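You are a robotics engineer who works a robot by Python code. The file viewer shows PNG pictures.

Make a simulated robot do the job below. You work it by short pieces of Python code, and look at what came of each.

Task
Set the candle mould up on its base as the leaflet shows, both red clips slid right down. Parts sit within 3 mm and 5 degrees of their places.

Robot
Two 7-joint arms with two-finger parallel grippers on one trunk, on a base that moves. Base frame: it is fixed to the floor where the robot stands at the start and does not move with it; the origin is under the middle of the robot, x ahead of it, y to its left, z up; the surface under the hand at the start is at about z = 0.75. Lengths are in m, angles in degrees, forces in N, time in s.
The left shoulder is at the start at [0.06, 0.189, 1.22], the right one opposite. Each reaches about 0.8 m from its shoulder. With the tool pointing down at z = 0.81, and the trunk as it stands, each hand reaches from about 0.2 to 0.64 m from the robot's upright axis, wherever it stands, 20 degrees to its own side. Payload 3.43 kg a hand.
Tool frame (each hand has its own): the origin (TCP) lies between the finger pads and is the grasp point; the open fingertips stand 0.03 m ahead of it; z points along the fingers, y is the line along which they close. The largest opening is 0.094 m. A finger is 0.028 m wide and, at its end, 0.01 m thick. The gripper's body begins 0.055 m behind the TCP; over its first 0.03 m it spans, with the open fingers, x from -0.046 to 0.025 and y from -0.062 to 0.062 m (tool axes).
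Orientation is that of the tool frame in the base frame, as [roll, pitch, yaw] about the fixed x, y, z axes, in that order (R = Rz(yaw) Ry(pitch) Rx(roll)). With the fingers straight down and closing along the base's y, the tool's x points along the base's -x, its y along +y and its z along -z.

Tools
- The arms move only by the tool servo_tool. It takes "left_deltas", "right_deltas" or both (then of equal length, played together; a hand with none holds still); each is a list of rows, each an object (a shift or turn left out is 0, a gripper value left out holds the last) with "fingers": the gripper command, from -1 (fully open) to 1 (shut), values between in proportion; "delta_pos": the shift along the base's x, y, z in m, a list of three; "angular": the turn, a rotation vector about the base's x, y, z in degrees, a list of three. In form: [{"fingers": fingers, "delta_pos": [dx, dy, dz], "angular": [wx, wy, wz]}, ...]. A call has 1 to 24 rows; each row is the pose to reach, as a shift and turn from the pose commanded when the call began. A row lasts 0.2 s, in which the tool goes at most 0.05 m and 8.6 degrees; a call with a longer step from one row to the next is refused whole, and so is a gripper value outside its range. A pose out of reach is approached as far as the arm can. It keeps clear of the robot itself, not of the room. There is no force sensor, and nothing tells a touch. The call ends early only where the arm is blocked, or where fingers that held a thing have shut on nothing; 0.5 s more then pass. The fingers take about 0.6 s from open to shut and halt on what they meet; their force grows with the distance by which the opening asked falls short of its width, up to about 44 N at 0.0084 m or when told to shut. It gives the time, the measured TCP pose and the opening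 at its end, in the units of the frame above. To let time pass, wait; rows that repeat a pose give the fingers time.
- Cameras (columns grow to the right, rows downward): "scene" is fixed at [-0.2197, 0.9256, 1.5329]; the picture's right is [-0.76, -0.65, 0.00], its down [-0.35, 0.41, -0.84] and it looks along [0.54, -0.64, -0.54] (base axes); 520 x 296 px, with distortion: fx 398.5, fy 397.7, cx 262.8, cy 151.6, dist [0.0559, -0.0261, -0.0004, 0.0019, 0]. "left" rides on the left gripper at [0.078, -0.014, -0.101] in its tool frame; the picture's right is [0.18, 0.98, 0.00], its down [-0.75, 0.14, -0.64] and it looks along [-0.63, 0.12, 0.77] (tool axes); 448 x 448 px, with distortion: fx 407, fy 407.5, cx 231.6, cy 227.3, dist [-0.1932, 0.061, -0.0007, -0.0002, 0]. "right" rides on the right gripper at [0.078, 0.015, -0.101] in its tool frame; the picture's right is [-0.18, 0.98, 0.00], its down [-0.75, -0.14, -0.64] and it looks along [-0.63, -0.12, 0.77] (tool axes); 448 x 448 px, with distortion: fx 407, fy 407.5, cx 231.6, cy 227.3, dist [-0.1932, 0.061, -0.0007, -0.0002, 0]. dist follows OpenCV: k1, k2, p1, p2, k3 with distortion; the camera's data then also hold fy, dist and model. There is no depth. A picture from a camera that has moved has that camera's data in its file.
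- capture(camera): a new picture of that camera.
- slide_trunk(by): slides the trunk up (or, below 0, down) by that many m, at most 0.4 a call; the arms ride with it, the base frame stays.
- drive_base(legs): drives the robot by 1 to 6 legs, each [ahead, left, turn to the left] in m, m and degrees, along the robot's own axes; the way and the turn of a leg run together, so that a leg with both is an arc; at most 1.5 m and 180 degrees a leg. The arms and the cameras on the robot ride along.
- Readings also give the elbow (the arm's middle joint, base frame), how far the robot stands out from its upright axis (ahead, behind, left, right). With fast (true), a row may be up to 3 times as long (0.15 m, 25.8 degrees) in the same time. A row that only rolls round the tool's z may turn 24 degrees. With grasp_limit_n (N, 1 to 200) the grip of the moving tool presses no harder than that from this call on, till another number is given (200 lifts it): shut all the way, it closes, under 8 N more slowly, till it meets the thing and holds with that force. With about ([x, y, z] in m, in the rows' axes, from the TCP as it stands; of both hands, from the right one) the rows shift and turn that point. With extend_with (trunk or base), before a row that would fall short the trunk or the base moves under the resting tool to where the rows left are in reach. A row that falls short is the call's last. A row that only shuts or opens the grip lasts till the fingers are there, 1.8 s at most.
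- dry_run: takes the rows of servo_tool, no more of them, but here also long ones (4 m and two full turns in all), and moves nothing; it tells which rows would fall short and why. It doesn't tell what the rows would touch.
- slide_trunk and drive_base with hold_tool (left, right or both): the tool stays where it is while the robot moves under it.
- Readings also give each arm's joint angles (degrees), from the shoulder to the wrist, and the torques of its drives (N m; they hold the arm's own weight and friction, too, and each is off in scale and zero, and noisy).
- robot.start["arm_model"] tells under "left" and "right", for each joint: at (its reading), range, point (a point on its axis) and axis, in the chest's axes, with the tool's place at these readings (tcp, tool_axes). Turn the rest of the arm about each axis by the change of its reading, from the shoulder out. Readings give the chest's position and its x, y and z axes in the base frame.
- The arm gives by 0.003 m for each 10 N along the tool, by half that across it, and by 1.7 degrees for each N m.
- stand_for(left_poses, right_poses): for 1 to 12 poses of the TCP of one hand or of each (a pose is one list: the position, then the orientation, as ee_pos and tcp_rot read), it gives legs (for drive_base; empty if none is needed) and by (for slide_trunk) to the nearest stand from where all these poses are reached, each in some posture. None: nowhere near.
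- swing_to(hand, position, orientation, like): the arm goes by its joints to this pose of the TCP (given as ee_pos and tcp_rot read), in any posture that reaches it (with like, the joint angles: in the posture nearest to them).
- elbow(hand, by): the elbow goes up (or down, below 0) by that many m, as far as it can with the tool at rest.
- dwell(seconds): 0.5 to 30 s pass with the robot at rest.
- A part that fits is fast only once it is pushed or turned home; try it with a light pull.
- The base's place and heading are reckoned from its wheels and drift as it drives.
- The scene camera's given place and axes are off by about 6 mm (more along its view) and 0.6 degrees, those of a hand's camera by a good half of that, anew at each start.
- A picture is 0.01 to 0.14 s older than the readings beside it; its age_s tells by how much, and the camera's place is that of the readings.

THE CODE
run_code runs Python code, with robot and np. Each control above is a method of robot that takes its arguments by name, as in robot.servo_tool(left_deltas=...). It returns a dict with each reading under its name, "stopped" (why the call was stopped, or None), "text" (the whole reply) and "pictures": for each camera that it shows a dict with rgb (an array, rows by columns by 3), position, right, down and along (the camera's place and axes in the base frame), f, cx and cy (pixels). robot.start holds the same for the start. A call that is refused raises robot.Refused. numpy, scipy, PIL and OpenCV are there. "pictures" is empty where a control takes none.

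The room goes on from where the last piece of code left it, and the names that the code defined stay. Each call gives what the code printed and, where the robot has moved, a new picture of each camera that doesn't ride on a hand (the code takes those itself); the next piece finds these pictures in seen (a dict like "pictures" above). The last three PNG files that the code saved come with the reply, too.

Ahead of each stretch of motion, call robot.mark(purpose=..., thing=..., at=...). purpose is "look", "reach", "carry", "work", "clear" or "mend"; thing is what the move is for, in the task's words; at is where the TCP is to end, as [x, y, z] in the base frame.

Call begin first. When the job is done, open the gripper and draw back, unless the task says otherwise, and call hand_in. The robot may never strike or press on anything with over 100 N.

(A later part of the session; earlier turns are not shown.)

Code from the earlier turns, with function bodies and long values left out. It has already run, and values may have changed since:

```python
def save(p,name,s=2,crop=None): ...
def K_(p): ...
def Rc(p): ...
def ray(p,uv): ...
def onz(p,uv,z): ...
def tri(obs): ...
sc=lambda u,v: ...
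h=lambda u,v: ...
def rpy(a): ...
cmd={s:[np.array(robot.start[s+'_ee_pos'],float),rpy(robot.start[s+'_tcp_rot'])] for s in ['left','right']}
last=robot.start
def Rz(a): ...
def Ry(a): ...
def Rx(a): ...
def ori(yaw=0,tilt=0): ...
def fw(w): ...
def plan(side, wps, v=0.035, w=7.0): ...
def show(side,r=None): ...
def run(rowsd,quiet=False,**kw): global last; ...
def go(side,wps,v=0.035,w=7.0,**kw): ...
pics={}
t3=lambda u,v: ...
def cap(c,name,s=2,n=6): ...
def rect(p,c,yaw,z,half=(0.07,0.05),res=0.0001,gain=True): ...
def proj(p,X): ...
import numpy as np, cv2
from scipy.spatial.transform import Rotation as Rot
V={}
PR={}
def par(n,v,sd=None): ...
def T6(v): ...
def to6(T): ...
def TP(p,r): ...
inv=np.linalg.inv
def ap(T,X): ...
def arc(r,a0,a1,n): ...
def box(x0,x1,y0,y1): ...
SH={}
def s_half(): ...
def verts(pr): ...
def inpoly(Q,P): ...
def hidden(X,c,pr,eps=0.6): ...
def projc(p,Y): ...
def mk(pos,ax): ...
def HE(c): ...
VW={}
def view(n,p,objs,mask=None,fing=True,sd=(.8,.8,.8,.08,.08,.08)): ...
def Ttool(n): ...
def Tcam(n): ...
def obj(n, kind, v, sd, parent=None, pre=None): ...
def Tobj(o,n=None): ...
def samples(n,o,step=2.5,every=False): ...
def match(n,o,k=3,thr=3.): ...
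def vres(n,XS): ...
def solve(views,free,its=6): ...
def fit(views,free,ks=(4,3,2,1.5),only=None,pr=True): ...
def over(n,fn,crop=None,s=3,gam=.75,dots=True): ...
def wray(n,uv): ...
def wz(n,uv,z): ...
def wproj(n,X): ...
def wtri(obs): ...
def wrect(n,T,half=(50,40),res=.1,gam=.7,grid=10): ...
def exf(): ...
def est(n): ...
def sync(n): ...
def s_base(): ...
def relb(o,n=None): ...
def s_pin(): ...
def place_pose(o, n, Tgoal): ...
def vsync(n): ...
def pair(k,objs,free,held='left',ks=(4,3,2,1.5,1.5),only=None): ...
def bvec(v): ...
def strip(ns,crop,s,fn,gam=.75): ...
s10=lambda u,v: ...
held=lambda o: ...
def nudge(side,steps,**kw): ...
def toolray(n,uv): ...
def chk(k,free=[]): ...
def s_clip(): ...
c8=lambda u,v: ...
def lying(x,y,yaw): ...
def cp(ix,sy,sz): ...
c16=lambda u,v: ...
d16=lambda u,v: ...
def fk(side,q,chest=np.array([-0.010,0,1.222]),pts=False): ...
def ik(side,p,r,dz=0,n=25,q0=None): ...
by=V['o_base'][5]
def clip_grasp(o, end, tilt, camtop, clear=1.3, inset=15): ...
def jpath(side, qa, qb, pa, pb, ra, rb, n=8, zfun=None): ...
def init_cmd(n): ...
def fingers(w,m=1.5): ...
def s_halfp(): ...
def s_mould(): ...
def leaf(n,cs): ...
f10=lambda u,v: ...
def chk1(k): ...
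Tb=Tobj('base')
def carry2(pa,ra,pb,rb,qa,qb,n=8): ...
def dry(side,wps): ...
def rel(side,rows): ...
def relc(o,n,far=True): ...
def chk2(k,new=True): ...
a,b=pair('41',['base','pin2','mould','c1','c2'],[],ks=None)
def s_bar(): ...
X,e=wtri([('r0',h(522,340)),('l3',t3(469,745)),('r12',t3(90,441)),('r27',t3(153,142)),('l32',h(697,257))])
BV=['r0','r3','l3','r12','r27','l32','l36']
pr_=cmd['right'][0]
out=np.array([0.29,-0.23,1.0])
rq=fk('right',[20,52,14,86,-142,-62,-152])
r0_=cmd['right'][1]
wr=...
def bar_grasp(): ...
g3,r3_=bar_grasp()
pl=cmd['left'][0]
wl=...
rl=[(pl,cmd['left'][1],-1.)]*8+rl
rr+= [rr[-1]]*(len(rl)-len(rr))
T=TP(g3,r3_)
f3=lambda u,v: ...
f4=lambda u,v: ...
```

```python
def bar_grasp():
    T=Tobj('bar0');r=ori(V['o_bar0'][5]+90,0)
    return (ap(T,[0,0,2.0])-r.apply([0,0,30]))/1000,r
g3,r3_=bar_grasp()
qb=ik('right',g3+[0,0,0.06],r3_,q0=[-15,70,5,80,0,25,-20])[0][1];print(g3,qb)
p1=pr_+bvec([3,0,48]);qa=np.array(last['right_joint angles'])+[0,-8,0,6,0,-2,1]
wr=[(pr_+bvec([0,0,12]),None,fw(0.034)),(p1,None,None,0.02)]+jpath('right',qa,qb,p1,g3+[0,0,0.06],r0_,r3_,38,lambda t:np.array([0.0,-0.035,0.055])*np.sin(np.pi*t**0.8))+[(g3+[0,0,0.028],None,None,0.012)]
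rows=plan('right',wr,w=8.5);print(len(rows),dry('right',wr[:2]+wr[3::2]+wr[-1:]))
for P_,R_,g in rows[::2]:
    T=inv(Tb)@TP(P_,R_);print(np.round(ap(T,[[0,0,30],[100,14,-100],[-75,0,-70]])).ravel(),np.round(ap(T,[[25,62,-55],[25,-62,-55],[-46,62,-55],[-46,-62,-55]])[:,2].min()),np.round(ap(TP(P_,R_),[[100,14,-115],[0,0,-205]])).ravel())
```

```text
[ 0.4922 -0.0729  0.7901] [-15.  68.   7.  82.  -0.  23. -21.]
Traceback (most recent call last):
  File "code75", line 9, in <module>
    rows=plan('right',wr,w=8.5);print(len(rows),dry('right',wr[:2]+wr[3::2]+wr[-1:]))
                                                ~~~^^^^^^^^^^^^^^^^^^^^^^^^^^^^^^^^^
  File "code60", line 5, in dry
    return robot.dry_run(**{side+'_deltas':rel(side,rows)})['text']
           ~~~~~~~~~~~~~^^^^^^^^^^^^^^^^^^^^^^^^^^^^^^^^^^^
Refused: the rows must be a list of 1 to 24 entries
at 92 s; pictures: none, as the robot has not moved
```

```python
print(len(rows),robot.dry_run(right_deltas=rel('right',rows[1::2][:23]+[(g3,r3_,0.3)]))['text'])
for P_,R_,g in rows[::2]:
    T=inv(Tb)@TP(P_,R_);print(np.round(ap(T,[[0,0,30],[100,14,-100],[-75,0,-70]])).ravel(),np.round(ap(T,[[25,62,-55],[25,-62,-55],[-46,62,-55],[-46,-62,-55]])[:,2].min()),np.round(ap(TP(P_,R_),[[100,14,-115],[0,0,-205]])).ravel())
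print([round(float(np.degrees((b_[1]*a_[1].inv()).magnitude())),1) for a_,b_ in zip(rows[:-1],rows[1:])])
```

```text
44 every row is in reach
[-33.   0. 128. -12.  15. 291.  91.   2. 146.] 156.0 [ 358.   20. 1068.  481.  -35. 1061.]
[-30.   0. 164.  -9.  15. 327.  94.   2. 182.] 192.0 [ 361.   19. 1104.  484.  -36. 1097.]
[-17.  -7. 174.   3.   7. 337. 103. -34. 196.] 203.0 [ 368.    7. 1115.  475.  -76. 1112.]
[ -4. -11. 180.  17.   3. 342. 105. -66. 204.] 209.0 [ 379.   -3. 1120.  462. -110. 1121.]
[  9. -14. 183.  35.  -0. 345. 101. -95. 209.] 212.0 [ 393.  -14. 1123.  447. -138. 1126.]
[  22.  -17.  184.   55.   -5.  345.   91. -118.  212.] 211.0 [ 409.  -26. 1123.  429. -159. 1129.]
[  35.  -20.  184.   77.  -12.  343.   77. -134.  213.] 209.0 [ 425.  -40. 1121.  411. -174. 1129.]
[  48.  -22.  183.   99.  -23.  339.   60. -143.  213.] 205.0 [ 441.  -57. 1117.  393. -183. 1128.]
[  60.  -24.  179.  120.  -36.  332.   43. -144.  213.] 200.0 [ 455.  -77. 1110.  376. -185. 1126.]
[  72.  -27.  174.  139.  -53.  323.   27. -137.  212.] 194.0 [ 466.  -98. 1101.  363. -182. 1123.]
[  84.  -29.  168.  153.  -72.  311.   15. -123.  212.] 188.0 [ 472. -119. 1089.  352. -174. 1119.]
[  95.  -31.  160.  162.  -92.  297.    7. -104.  211.] 182.0 [ 473. -140. 1076.  346. -162. 1115.]
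[ 105.  -32.  151.  166. -111.  282.    6.  -80.  210.] 177.0 [ 470. -158. 1061.  345. -148. 1111.]
[ 114.  -34.  141.  163. -128.  266.   12.  -55.  209.] 173.0 [ 462. -172. 1045.  348. -132. 1107.]
[ 122.  -35.  130.  156. -142.  250.   25.  -29.  208.] 170.0 [ 450. -182. 1030.  357. -115. 1102.]
[ 130.  -36.  118.  144. -151.  235.   45.   -6.  205.] 166.0 [ 437. -185. 1015.  371. -100. 1097.]
[ 136.  -36.  105.  130. -153.  221.   71.   14.  200.] 162.0 [ 423. -182. 1001.  389.  -87. 1091.]
[ 142.  -35.   93.  115. -149.  208.  101.   27.  192.] 156.0 [ 411. -173.  989.  412.  -77. 1085.]
[ 147.  -34.   80.  101. -139.  198.  134.   35.  183.] 150.0 [ 403. -158.  979.  437.  -71. 1076.]
[ 151.  -33.   67.   91. -124.  190.  167.   36.  170.] 144.0 [ 400. -140.  971.  464.  -70. 1067.]
[ 156.  -30.   54.   86. -104.  184.  199.   31.  154.] 139.0 [ 403. -120.  965.  492.  -73. 1055.]
[ 156.  -30.   32.   86. -104.  162.  199.   31.  132.] 117.0 [ 403. -120.  944.  492.  -73. 1034.]
[0.0, 0.0, 7.0, 7.1, 7.2, 7.2, 7.3, 7.4, 7.5, 7.5, 7.6, 7.7, 7.7, 7.8, 7.8, 7.9, 7.9, 8.0, 8.0, 8.0, 8.1, 8.1, 8.1, 8.2, 8.2, 8.2, 8.2, 8.2, 8.2, 8.2, 8.2, 8.2, 8.2, 8.2, 8.2, 8.2, 8.2, 8.2, 8.1, 8.1, 0.0, 0.0, 0.0]
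at 92 s; pictures: scene
```

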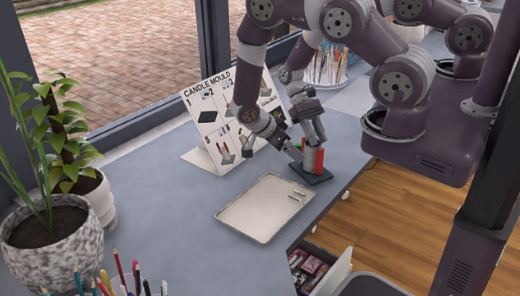

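```python
robot.mark(purpose='clear',thing='second red clip',at=list(p1))
run({'right':rows[:3]},quiet=True)
robot.mark(purpose='reach',thing='green bar',at=list(g3))
run({'right':rows[3:]})
n='r42';view(n,cap('right',n,0),['bar0']);PR['v_'+n][1][:3]=1.5
fit([n],['v_'+n],(6,5,4,3,2,1.5))
fit(BV+[n],['o_bar0','d_bar','v_'+n],(2,1.5),only=['bar0'])
over(n,'a.png');
```

```text
right t 104.1 pos [0.4846, -0.0716, 0.8294] rot [-173.8, 2.8, -145.8] w 0.0338 err mm [-7.6  1.3 11.3] deg [-3.46 -5.85 -2.01] stopped None
   q [-17.5, 91.3, -12.7, 84.7, 158.1, -13.7, -175.5] tau [-0.25, -12.23, -4.98, 0.01, 0.01, 0.02, -10.73]
v_r42 [ 0.56 -1.33 -2.25  0.02  0.01 -0.11] +- [0.16 0.1  0.32 0.08 0.08 0.06]
o_bar0 [492.15 -72.89 758.02   0.     0.   -54.1 ] +- [0.09 0.06 0.2  0.   0.   0.09]
d_bar [ 7.91 33.91 29.34 11.88  5.61  2.89] +- [0.03 0.09 0.37 0.21 0.27 0.09]
v_r42 [ 0.48 -1.34 -1.99  0.02  0.   -0.05] +- [0.24 0.11 0.49 0.08 0.08 0.07]
at 104 s; pictures: scene, a.png
```

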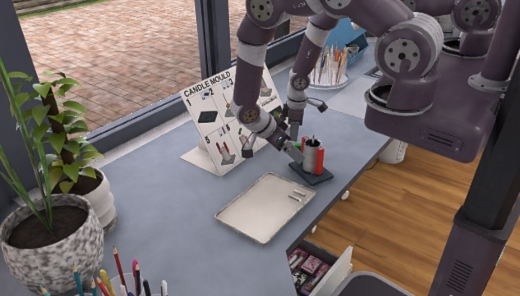

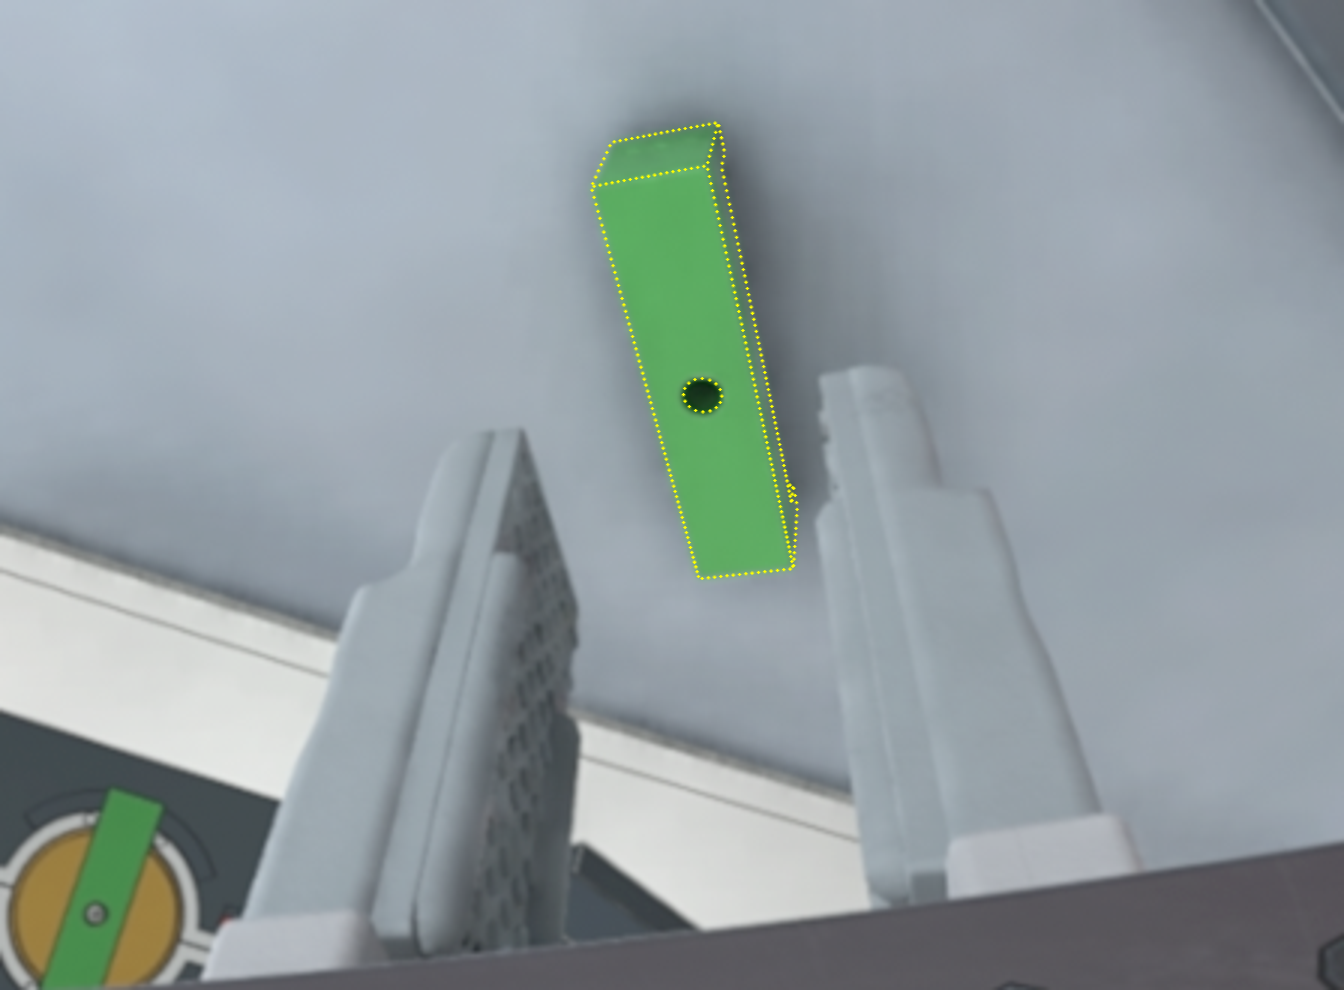

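```python
print(last['text'])
n='l42';view(n,cap('left',n,0),['base','pin2','mould','c1','c2']);PR['v_'+n][1][:3]=1.5;VW[n]['skip']=['pin2']
fit([n],['v_'+n],(6,5,4,3,2,1.5));over(n,'a.png',s=3);
```

```text
time: 104.1
left_ee_pos: [0.3615, 0.137, 0.915]
left_tcp_rot: [179.7, 39.8, 71.1]
left_gripper_width: 0.0935
left_joint angles: [11.9, 55.0, 38.1, 79.2, -128.0, -44.3, 9.8]
left_joint torques: [0.21, -12.73, -6.49, -2.08, -0.21, -0.88, 0.16]
left_elbow: [0.3403, 0.2469, 1.3314]
right_ee_pos: [0.4846, -0.0716, 0.8294]
right_tcp_rot: [-173.8, 2.8, -145.8]
right_gripper_width: 0.0338
right_joint angles: [-17.5, 91.3, -12.7, 84.7, 158.1, -13.7, -175.5]
right_joint torques: [-0.25, -12.23, -4.98, 0.01, 0.01, 0.02, -10.73]
right_elbow: [0.3656, -0.0924, 1.2748]
right joints allow a turn about the tool's z of: [340.0, 0.0]
trunk travel left (down, up): [-0.855, 0.135]
robot x, y, heading: [0.001, -0.0007, 0.2]
stands out: [0.526, 0.232, 0.324, 0.27]
chest position: [-0.0091, 0.001, 1.2832]
chest axes: [[1.0, 0.0, 0.0077], [0.0, 1.0, -0.0006], [-0.0077, 0.0006, 1.0]]
v_l42 [-2.12 -0.84  2.11 -0.01 -0.07  0.02] +- [0.2  0.16 0.15 0.05 0.06 0.05]
at 104 s; pictures: a.png
```

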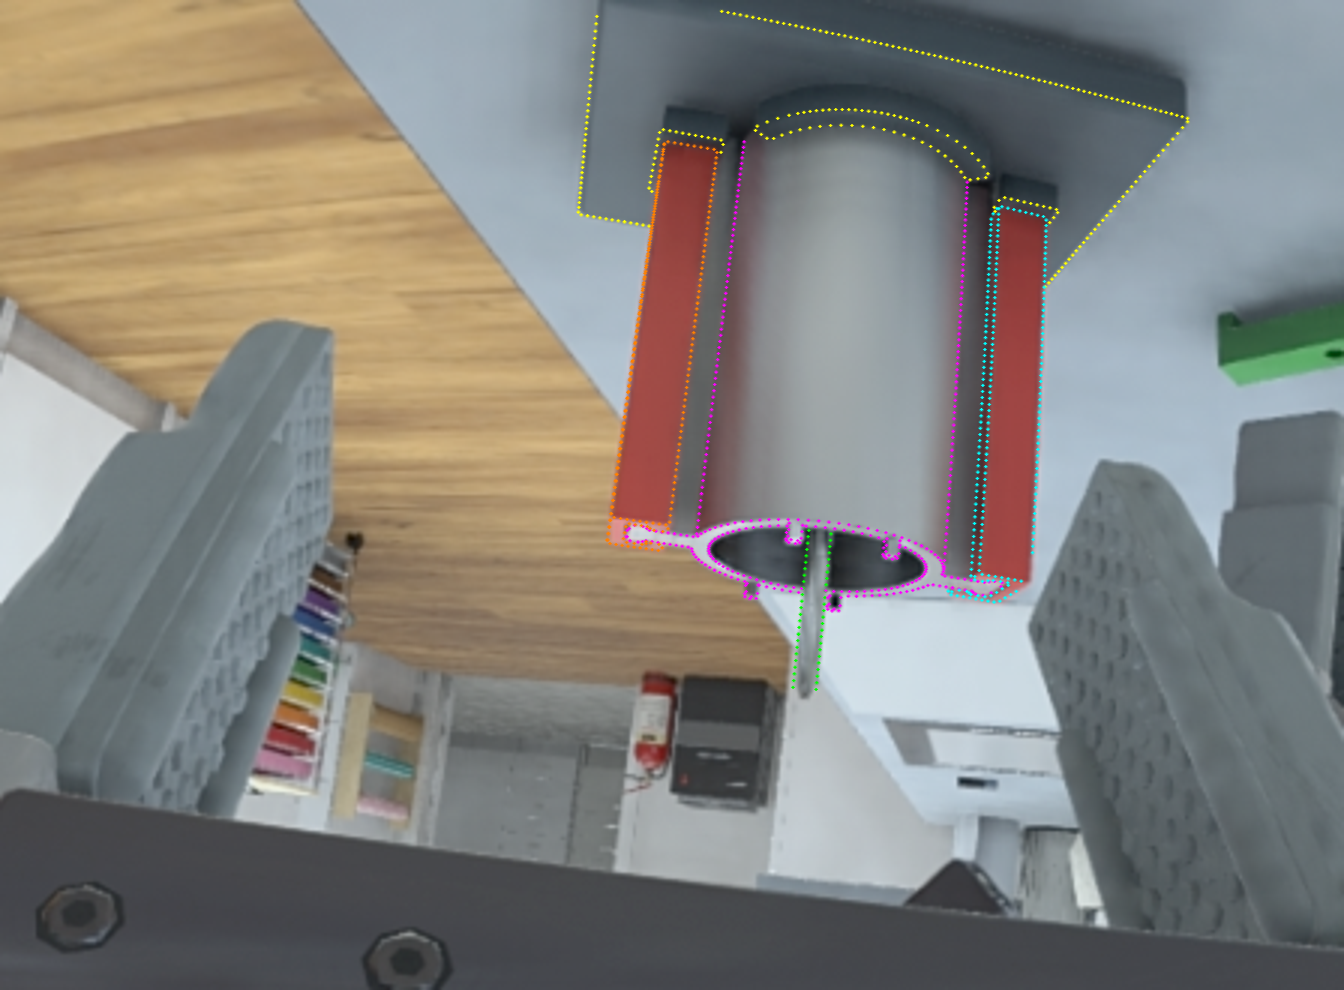

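```python
g3,r3_=bar_grasp();pre=g3+[0,0,0.04];ch=np.array([-0.01,0,1.283])
qa=np.array(last['right_joint angles']);qb=ik('right',pre,r3_,0.061,q0=[-15,85,-3,80,0,20,-20])[0][1];print(qb)
zs=[]
for t in np.linspace(0,1,9):
    P_,R_=fk('right',qa*(1-t)+qb*t,ch);tip=P_+R_.apply([0,0,0.03]);zs.append(tip[2]);print(np.round(tip,3),R_.as_euler('xyz',degrees=True).round())
if min(zs)>0.785:
    robot.mark(purpose='mend',thing='green bar',at=list(pre))
    try:
        last=robot.swing_to(hand='right',position=list(map(float,pre)),orientation=list(map(float,r3_.as_euler('xyz',degrees=True))),like=list(map(float,qb)))
        cmd['right']=[pre,r3_];show('right')
        n='r43';view(n,cap('right',n,0),['bar0']);PR['v_'+n][1][:3]=1.5
        fit([n],['v_'+n],(6,5,4,3,2,1.5));over(n,'a.png',s=2)
    except robot.Refused as e: print('refused',e)
```

```text
[-15.  85.  -1.  75.  -0.  21. -21.]
[ 0.494 -0.074  0.793] [-174.    2. -146.]
[ 0.522 -0.073  0.798] [-171.    8. -145.]
[ 0.543 -0.062  0.803] [-171.   13. -144.]
[ 0.552 -0.046  0.807] [-173.   17. -144.]
[ 0.55  -0.031  0.809] [-177.   18. -144.]
[ 0.538 -0.024  0.808] [ 179.   17. -143.]
[ 0.521 -0.028  0.806] [ 176.   12. -143.]
[ 0.504 -0.044  0.803] [ 177.    6. -143.]
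[ 0.494 -0.073  0.803] [ 180.    0. -144.]
right t 107.7 pos [0.4933, -0.0727, 0.8298] rot [179.9, 0.2, -144.1] w 0.0338 err mm [ 1.1  0.2 -0.2] deg [ 0.2 -0.1 -0. ] stopped None
   q [-14.6, 92.0, -12.5, 78.5, 0.8, 22.5, -22.0] tau [0.53, -16.09, -7.78, -2.49, 0.02, 0.01, 0.08]
v_r43 [-0.89 -0.07  1.22 -0.02 -0.01 -0.09] +- [0.16 0.1  0.32 0.08 0.08 0.06]
at 108 s; pictures: scene, a.png
```

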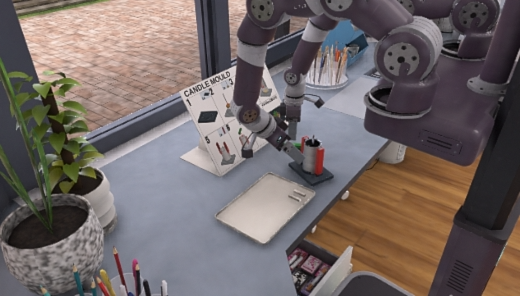

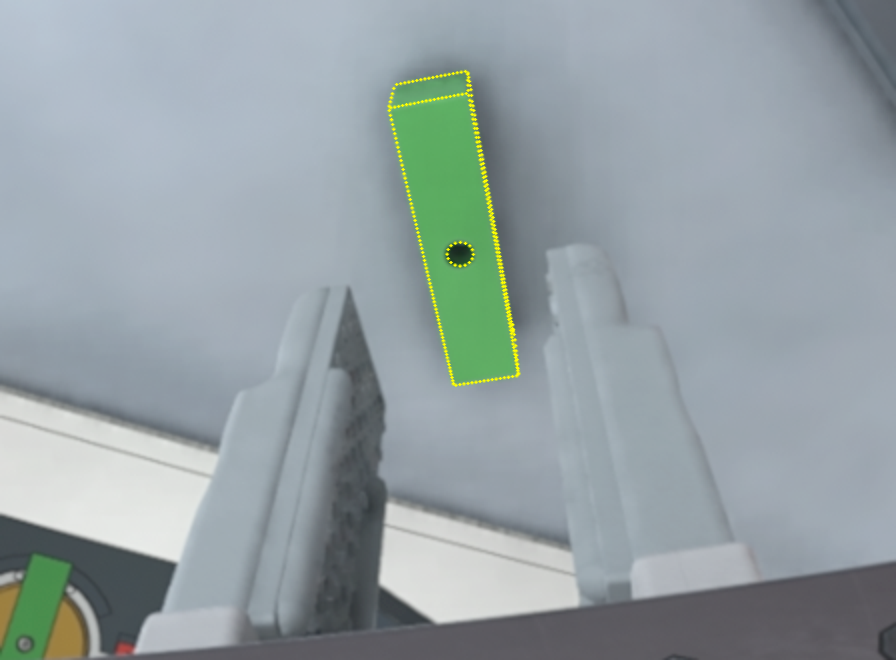

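```python
vsync('r43')
robot.mark(purpose='reach',thing='green bar',at=list(g3))
go('right',[(g3+[0,0,0.008],r3_,fw(0.027),0.012),(g3,None,None)])
go('right',[(None,None,fw(0.0122))])
n='r44';view(n,cap('right',n,0),[]);init_cmd(n)
obj('barH','bar',np.zeros(6),[2,2,2,1,.5,1],'right',inv(Ttool(n))@Tobj('bar0'));VW[n]['objs']=['barH']
fit([n],['o_barH'],(6,5,4,3,2,1.5,1.5));print(to6(held('barH')))
over(n,'a.png')
Tm=Tobj('mould');pg,rg=place_pose('barH',n,Tm@T6([0,0,100,0,0,0]));print(pg,rg.as_euler('xyz',degrees=True))
p=cmd['right'][0]
wr=[(p+[0,0,0.012],None,None),(p+[-0.005,0.003,0.08],ori(42),None),(p+[-0.04,0.02,0.15],ori(54),None),(pg+bvec([25,-5,56]),rg,None,0.03),(pg+bvec([0,0,50]),rg,None,0.014),(pg+bvec([0,0,36]),rg,None,0.008)]
print(dry('right',wr+[(pg,None,None)]))
for P_,R_,g in plan('right',wr): print(np.round(ap(inv(Tm)@TP(P_,R_)@held('barH'),[[0,34,-6],[0,-34,-6]])).ravel())
```

```text
right t 109.1 pos [0.4926, -0.0734, 0.7906] rot [-179.6, 0.0, -144.1] w 0.0269 err mm [ 0.4 -0.5  0.6] deg [-0.32 -0.23 -0.  ] stopped None
   q [-14.8, 99.1, -12.1, 70.3, -0.6, 22.8, -20.5] tau [0.73, -15.53, -8.02, -2.74, 0.0, 0.15, 0.03]
right t 109.6 pos [0.4922, -0.0732, 0.7909] rot [-179.5, 0.1, -144.1] w 0.0153 err mm [ 0.  -0.3  0.9] deg [-0.35 -0.37 -0.  ] stopped None
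   q [-14.8, 99.0, -12.0, 70.6, -0.7, 22.6, -20.4] tau [0.24, -15.72, -7.72, -2.52, 0.05, 0.02, 0.03]
o_barH [ 0.16 -0.71  0.03 -1.65 -0.38  0.44] +- [0.09 0.17 0.33 0.26 0.3  0.13]
[  0.7591   0.1011  31.9665 178.265   -0.0824 -90.4303]
[0.3542 0.006  0.8996] [-179.9307    1.7355 -108.9626]
every row is in reach
[175.  -4.  -5. 136. -60.  -3.]
[171.  -3.  29. 134. -60.  31.]
[166.  -1.  63. 133. -60.  65.]
[151.   2.  87. 122. -60.  89.]
[136.   4. 110. 112. -59. 112.]
[121.   7. 133. 101. -58. 135.]
[ 97.  13. 138.  82. -54. 139.]
[ 73.  18. 142.  63. -49. 143.]
[ 49.  24. 146.  44. -44. 146.]
[ 25.  29. 150.  25. -39. 150.]
[ 12.  31. 147.  12. -37. 147.]
[ -0.  34. 144.  -0. -34. 144.]
[ -0.  34. 137.  -0. -34. 137.]
[ -0.  34. 130.  -0. -34. 130.]
at 110 s; pictures: scene, a.png
```

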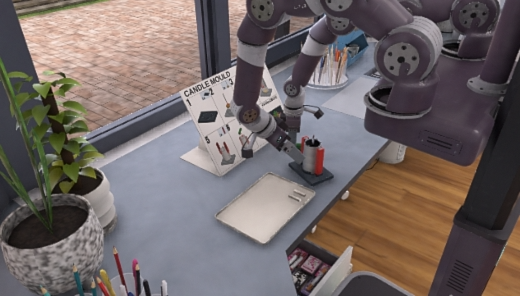

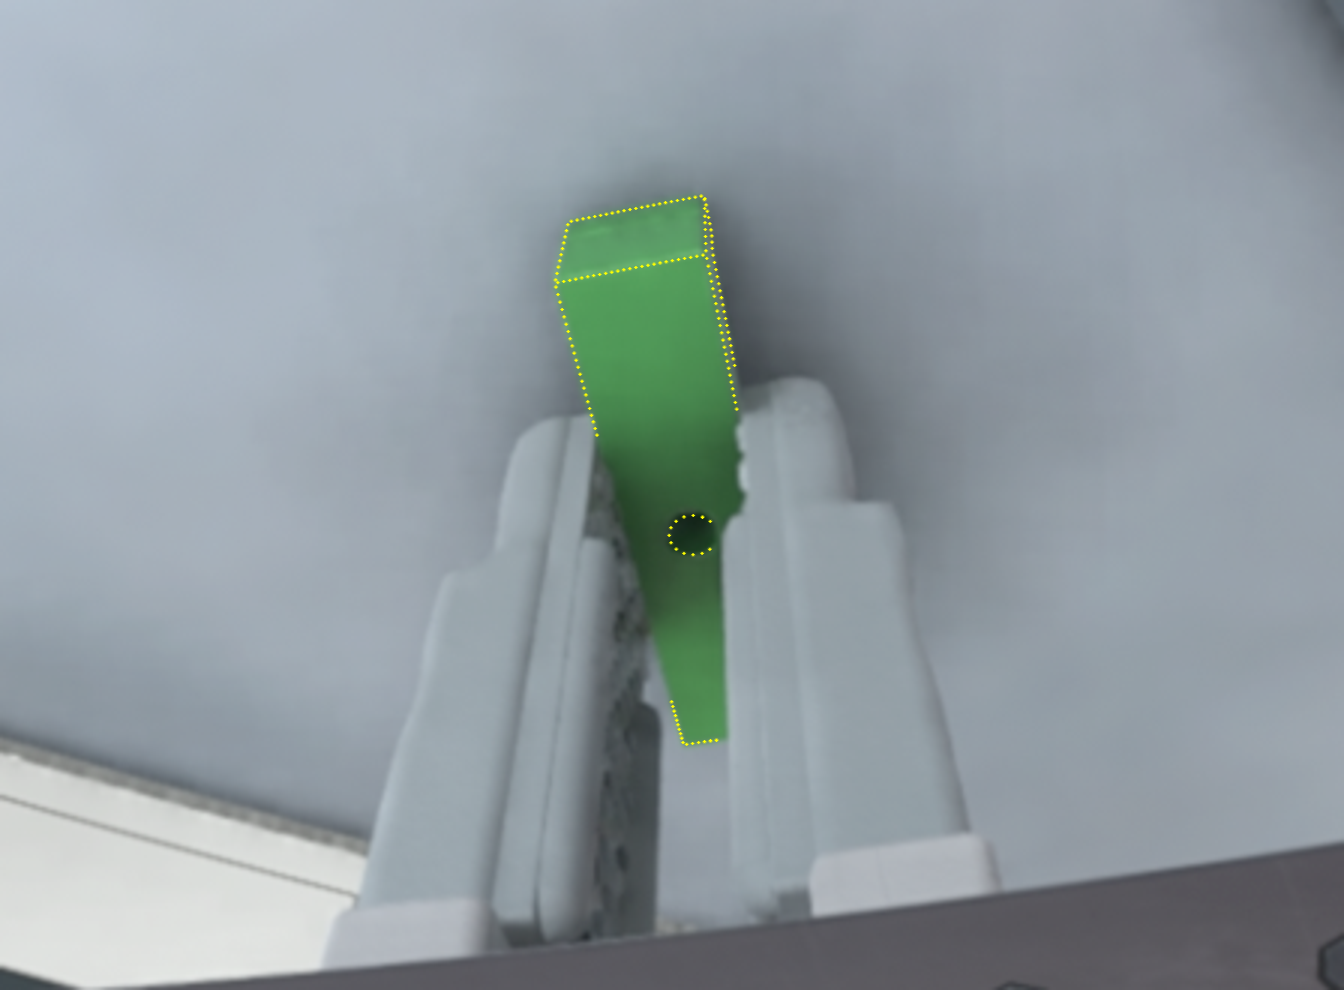

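```python
PR['o_barH'][1][3]=.1
fit([n],['o_barH'],(1.5,1.5));print(to6(held('barH')))
pg,rg=place_pose('barH',n,Tm@T6([0,0,100,0,0,0]));print(rg.as_euler('xyz',degrees=True))
wr=[(p+[0,0,0.012],None,None),(p+[-0.005,0.003,0.08],ori(42),None),(p+[-0.04,0.02,0.15],ori(54),None),(pg+bvec([25,-5,56]),rg,None,0.03),(pg+bvec([0,0,50]),rg,None,0.014),(pg+bvec([0,0,36]),rg,None,0.008)]
robot.mark(purpose='carry',thing='green bar',at=list(pg))
go('right',wr)
ALL=['base','pin2','mould','c1','c2']
a,b=pair('45',ALL+['barH'],[],ks=None)
V['v_'+a]=V['v_l42'].copy()
over(a,'a.png');over(b,'b.png');
```

```text
o_barH [ 0.13 -0.58 -0.2  -0.01 -0.13  0.66] +- [0.09 0.14 0.34 0.09 0.3  0.14]
[  0.6347   0.1331  32.1991 179.9063  -0.3378 -90.6587]
[-179.6633    0.0976 -109.1907]
right t 113.5 pos [0.3534, 0.0054, 0.9367] rot [-179.1, 0.2, -109.3] w 0.0153 err mm [-1.  -1.4  0.8] deg [-0.09 -0.57 -0.11] stopped None
   q [-32.9, 62.1, -2.4, 114.4, -2.3, 5.7, -35.5] tau [0.61, -13.78, -6.13, -1.12, -0.06, 0.08, 0.09]
at 114 s; pictures: scene, a.png, b.png
```

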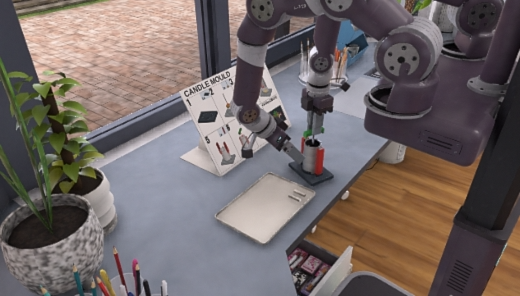

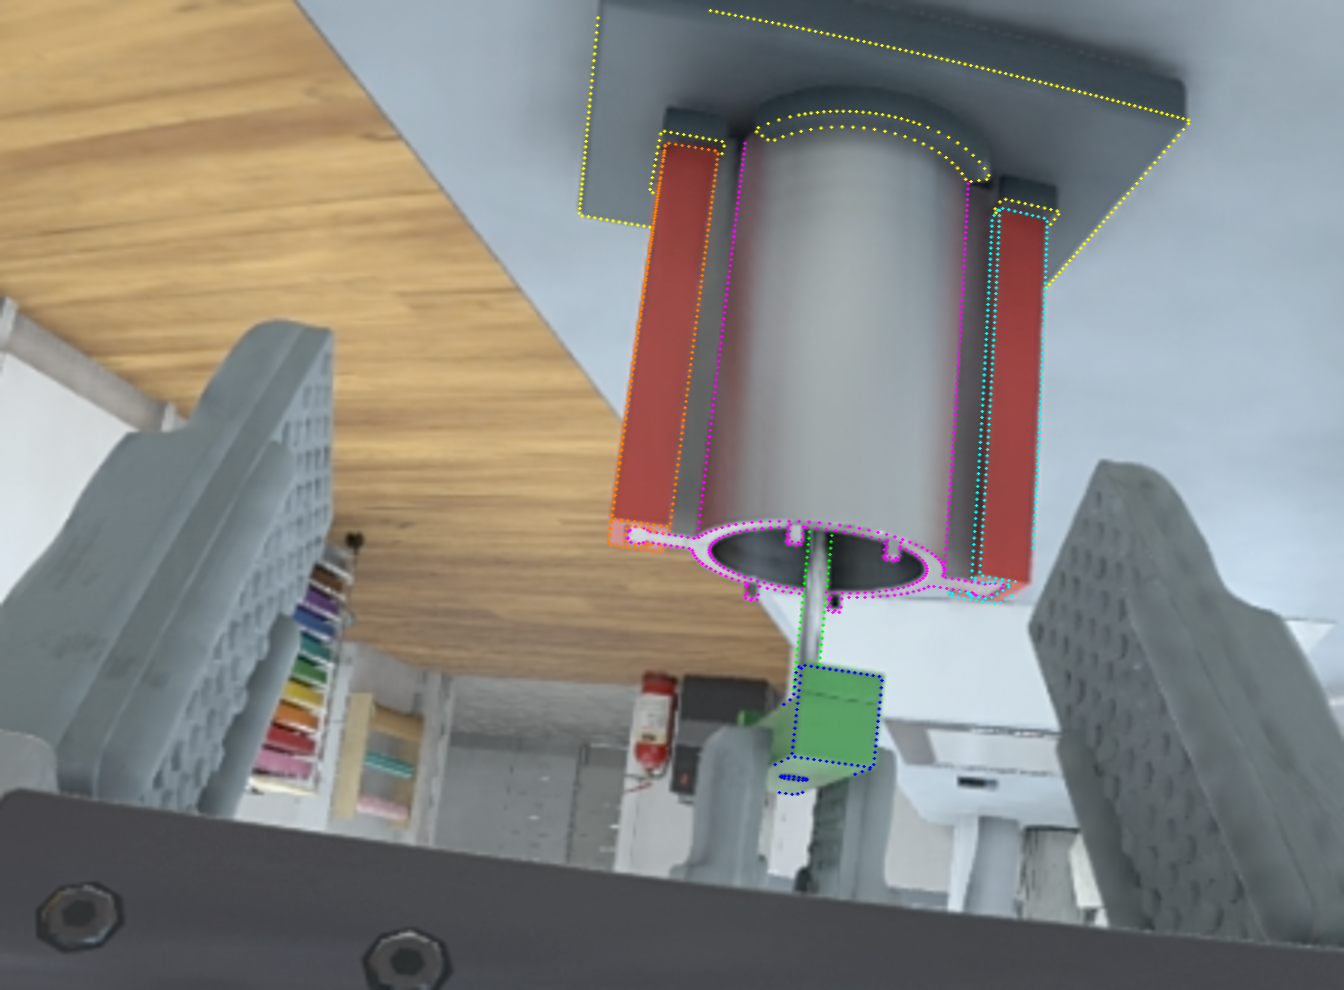

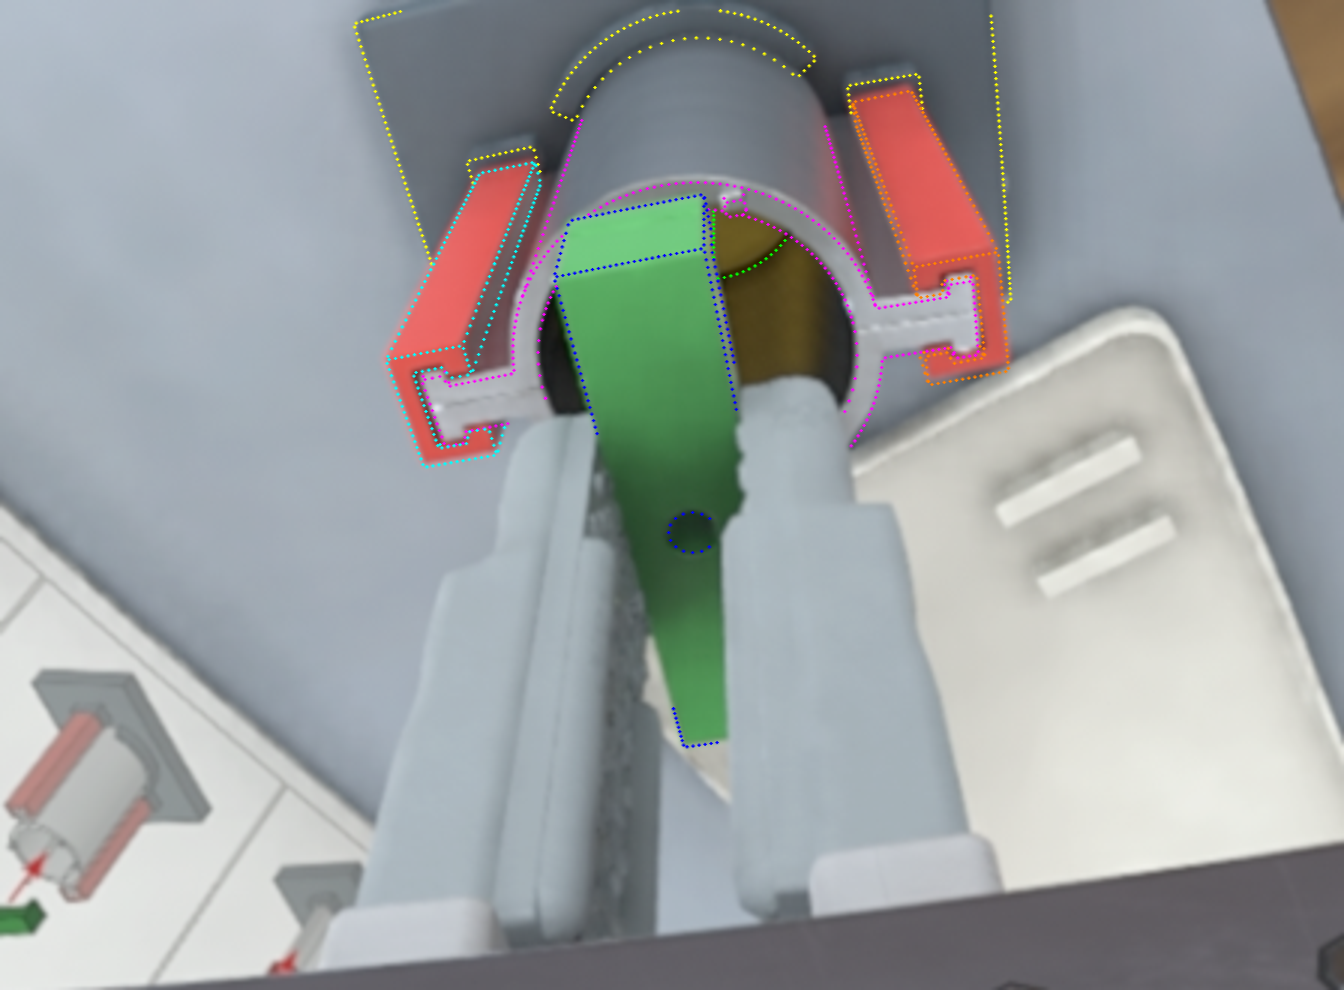

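```python
for n in(a,b): PR['v_'+n][1][:3]=1.3
VW[b]['skip']=[]
fit([a,b],['v_'+a,'v_'+b],(4,3,2),only=ALL,pr=False)
PR['o_barH'][1][3]=1.5
VW[b]['pts']=[('barH',lambda:[V['d_bar'][0],-V['d_bar'][1],V['d_bar'][3]],t3(556,283),.3)]
solve([a,b],['o_barH','d_bar']);VW[b]['pts']=[]
fit([a,b,'r44','r43','r42','l32','l3','r27'],['v_'+a,'v_'+b,'v_r43','v_r42','o_bar0','o_barH','d_bar'],(2,1.5,1.5),only=['bar0','barH','base','mould'])
fit([a,b],['v_'+a,'v_'+b,'o_barH','o_mould','o_c1','o_c2','o_pin2'],(2,1.5,1.5))
def relm(o,n=None): return to6(inv(Tobj('mould'))@Tobj(o,n))
print('bar',relm('barH',b),'pin',relm('pin2'))
over(a,'a.png',(220,160,320,280),8);over(b,'b.png',(120,40,345,260),5);
```

```text
v_l45 [-2.22 -0.74  2.08 -0.05 -0.06  0.04] +- [0.21 0.17 0.19 0.05 0.07 0.06]
v_r45 [-1.16  0.01  0.23  0.02 -0.08  0.05] +- [0.12 0.08 0.17 0.04 0.06 0.06]
v_r43 [-0.77  0.09  1.36 -0.03  0.   -0.03] +- [0.23 0.12 0.43 0.08 0.08 0.07]
v_r42 [ 0.69 -1.21 -2.03  0.02  0.01  0.02] +- [0.23 0.12 0.43 0.08 0.08 0.07]
o_bar0 [491.73 -72.93 758.45   0.     0.   -54.26] +- [0.12 0.09 0.24 0.   0.   0.08]
o_barH [ 0.09 -1.06  0.66 -1.29 -0.27  0.49] +- [0.06 0.13 0.3  0.2  0.24 0.09]
d_bar [ 7.91 33.71 29.35 11.87  6.08  2.97] +- [0.02 0.08 0.44 0.24 0.28 0.06]
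v_l45 [-2.19 -0.86  1.98 -0.07 -0.05  0.05] +- [0.22 0.2  0.22 0.06 0.06 0.06]
v_r45 [-1.28  0.12  0.3   0.06 -0.05  0.03] +- [0.2  0.15 0.16 0.05 0.06 0.07]
o_barH [ 0.09 -1.24  0.85 -1.42 -0.09  0.42] +- [0.07 0.11 0.18 0.2  0.28 0.12]
o_mould [-0.44  0.42  1.25  0.    0.    0.24] +- [0.09 0.14 0.08 0.   0.   0.11]
o_c1 [42.86 -0.23 54.14  0.01 -0.07 -1.26] +- [0.07 0.14 0.14 0.12 0.09 0.36]
o_c2 [42.39  0.25 54.15  0.29 -0.    2.92] +- [0.06 0.14 0.14 0.14 0.08 0.32]
o_pin2 [-0.02  0.34  1.11  0.    0.    0.  ] +- [0.14 0.26 0.   0.   0.   0.  ]
bar [ -0.1625  -0.564  136.6264  -1.3448  -0.4454  -0.555 ] pin [ 0.4104 -0.0746 -0.1379  0.      0.     -0.2392]
at 114 s; pictures: a.png, b.png
```

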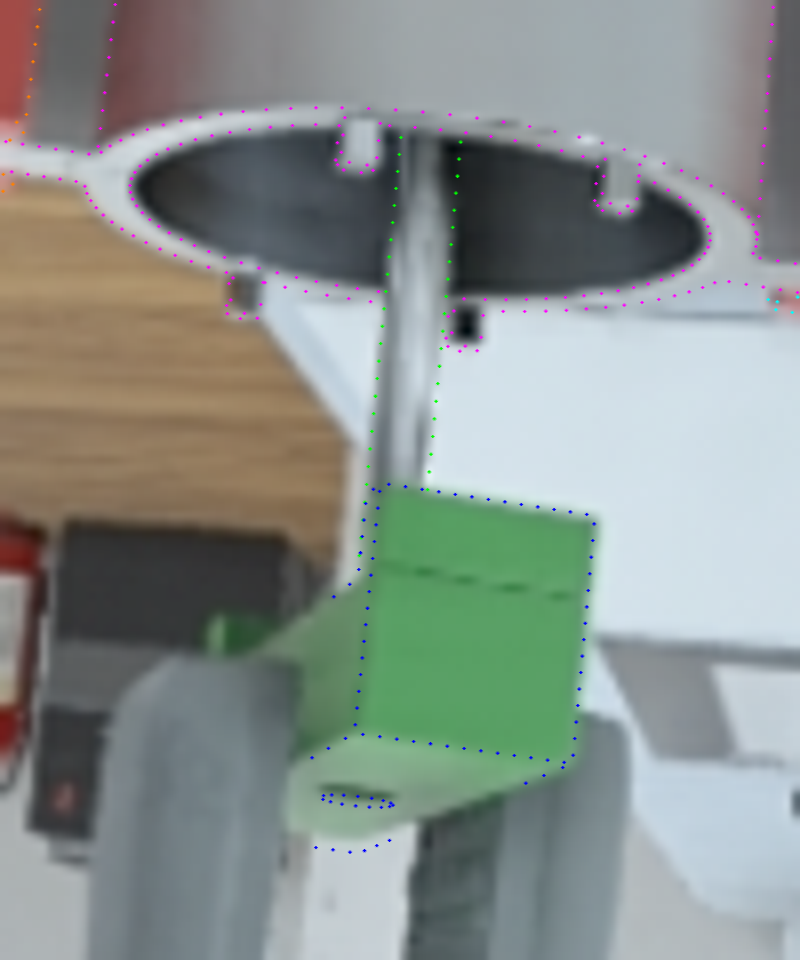

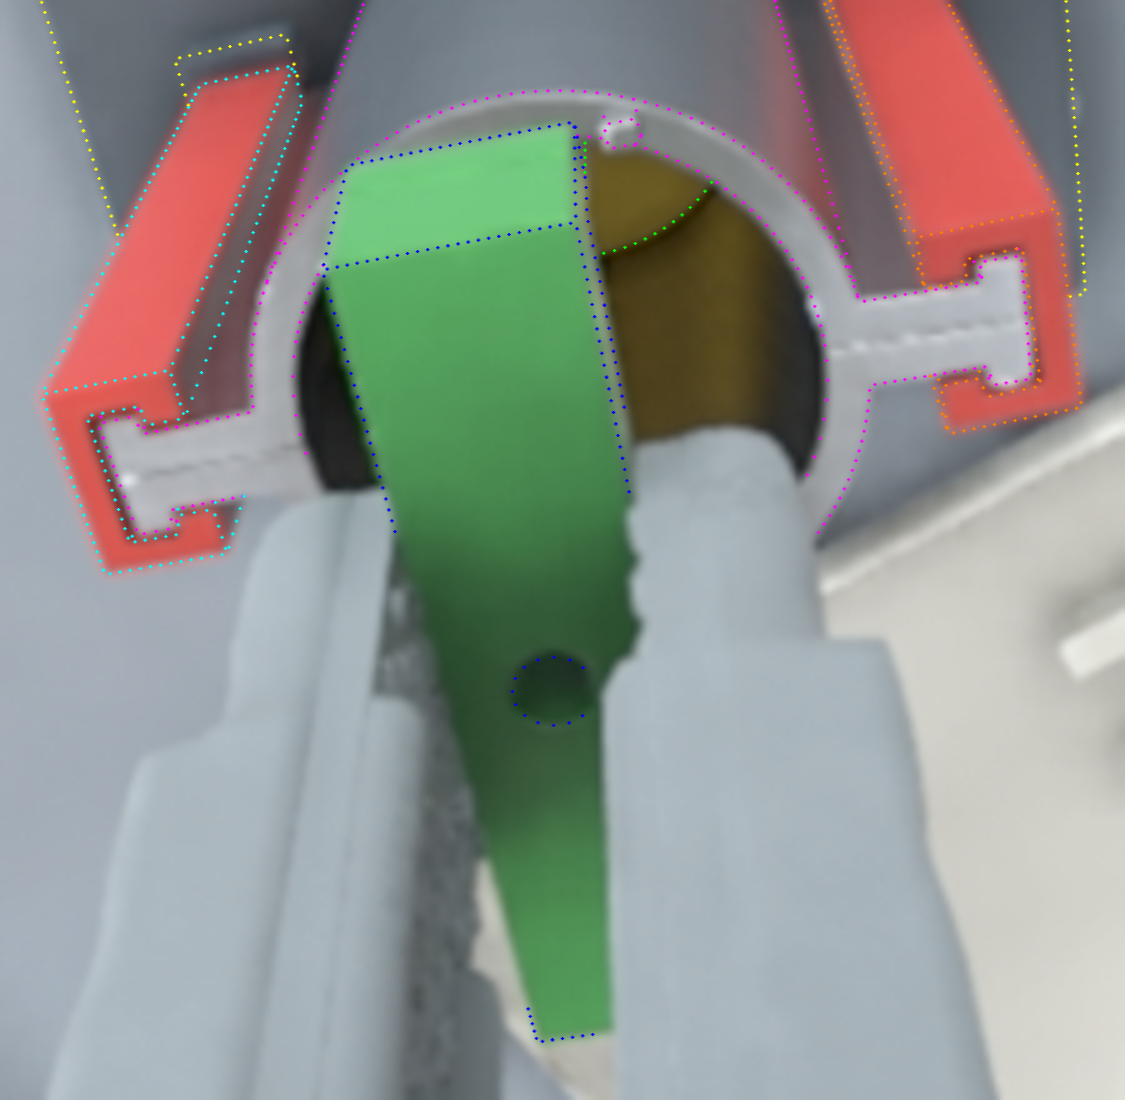

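```python
vsync(a);vsync(b)
V['o_barH'][:]=[0.1,-0.7,0,0,-0.13,0.5]
nudge('right',[(0.15,0,-3),(0.15,0,-6),(0.15,0,-9),(0.15,0,-12)])
def chk3(k):
    a,b=pair(k,ALL+['barH'],[],ks=None)
    for n in(a,b): PR['v_'+n][1][:3]=1.3;init_cmd(n)
    fit([a,b],['v_'+a,'v_'+b],(5,4,3,2,1.5),only=['base','mould','c1','c2'])
    print('bar',relm('barH',b));over(a,'a.png',(220,150,330,280),6);over(b,'b.png',(110,40,360,260),4);return a,b
a,b=chk3('46')
```

```text
right t 114.8 pos [0.3535, 0.0067, 0.9248] rot [-179.1, 0.2, -109.2] w 0.0153 err mm [-0.6 -0.3  1.3] deg [ 0.01 -0.09  0.21] stopped None
   q [-33.0, 63.8, -1.9, 113.0, -3.3, 4.8, -34.4] tau [0.68, -12.86, -6.14, -0.74, 0.03, 0.05, 0.07]
v_l46 [-2.23 -0.89  1.94 -0.05 -0.05  0.06] +- [0.2  0.16 0.16 0.05 0.06 0.05]
v_r46 [-1.28  0.27  1.11  0.04 -0.08  0.11] +- [0.08 0.06 0.12 0.03 0.05 0.05]
bar [ -0.5497   0.6823 124.7183   0.0487  -0.5456  -0.4121]
at 115 s; pictures: scene, a.png, b.png
```

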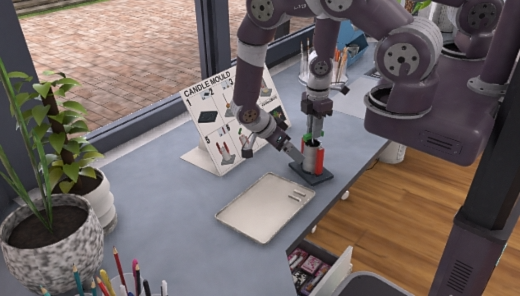

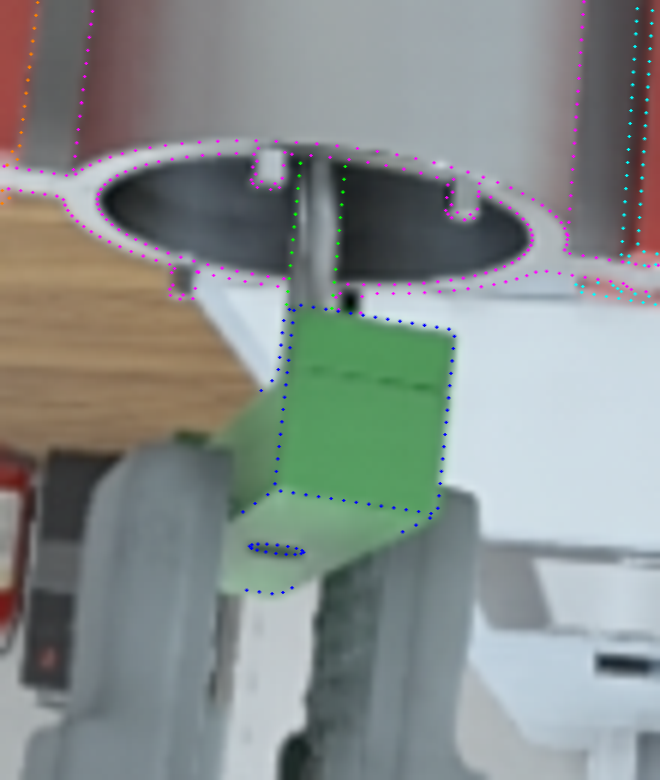

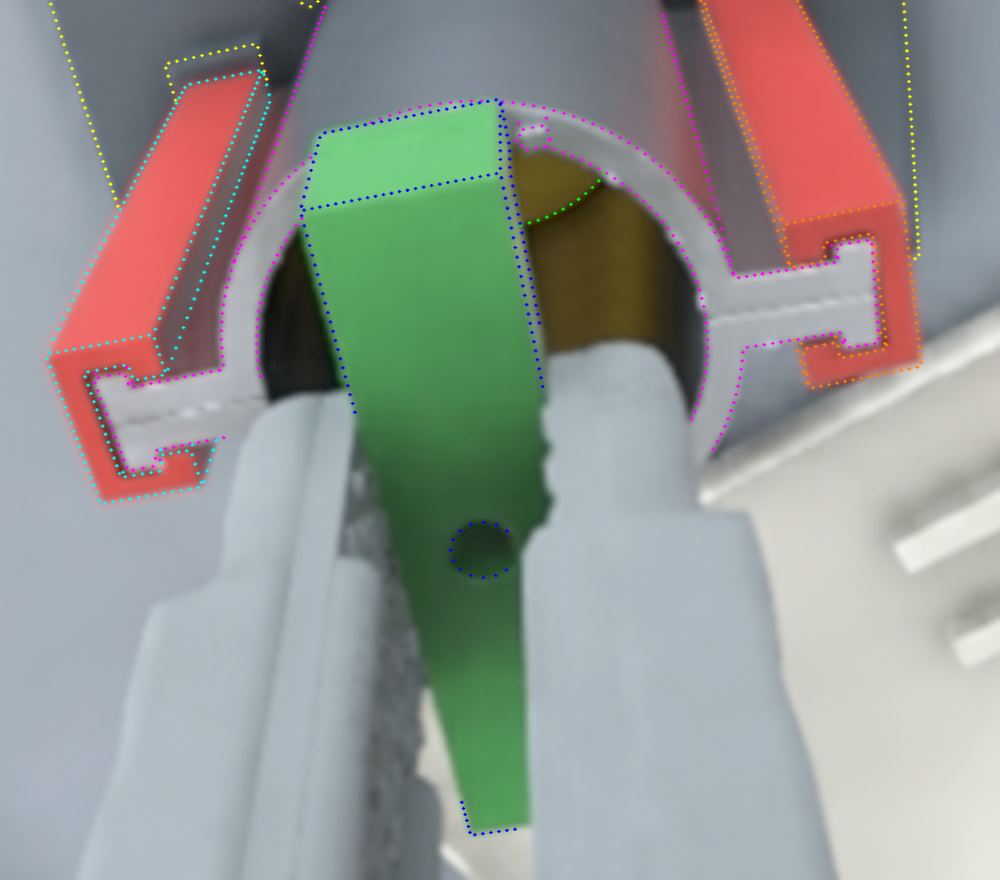

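```python
vsync(b)
nudge('right',[(0.3,-0.4,-3),(0.3,-0.4,-8),(0.3,-0.4,-13),(0.3,-0.4,-17.2)])
a,b=chk3('47')
```

```text
right t 115.8 pos [0.3534, 0.0058, 0.9063] rot [-179.0, 0.1, -109.3] w 0.0153 err mm [-0.6 -1.6 -0.9] deg [-0.08 -0.1   0.04] stopped None
   q [-33.0, 66.6, -1.3, 110.8, -5.4, 3.6, -32.4] tau [0.34, -14.28, -6.05, -0.9, -0.06, -0.02, 0.07]
v_l47 [-2.29 -0.84  2.   -0.05 -0.01  0.05] +- [0.21 0.16 0.16 0.05 0.07 0.06]
v_r47 [-1.73  0.01  0.85  0.04 -0.02  0.08] +- [0.07 0.05 0.1  0.03 0.04 0.04]
bar [ -0.2901  -0.0775 106.8139   0.014   -0.5545  -0.4594]
at 116 s; pictures: scene, a.png, b.png
```

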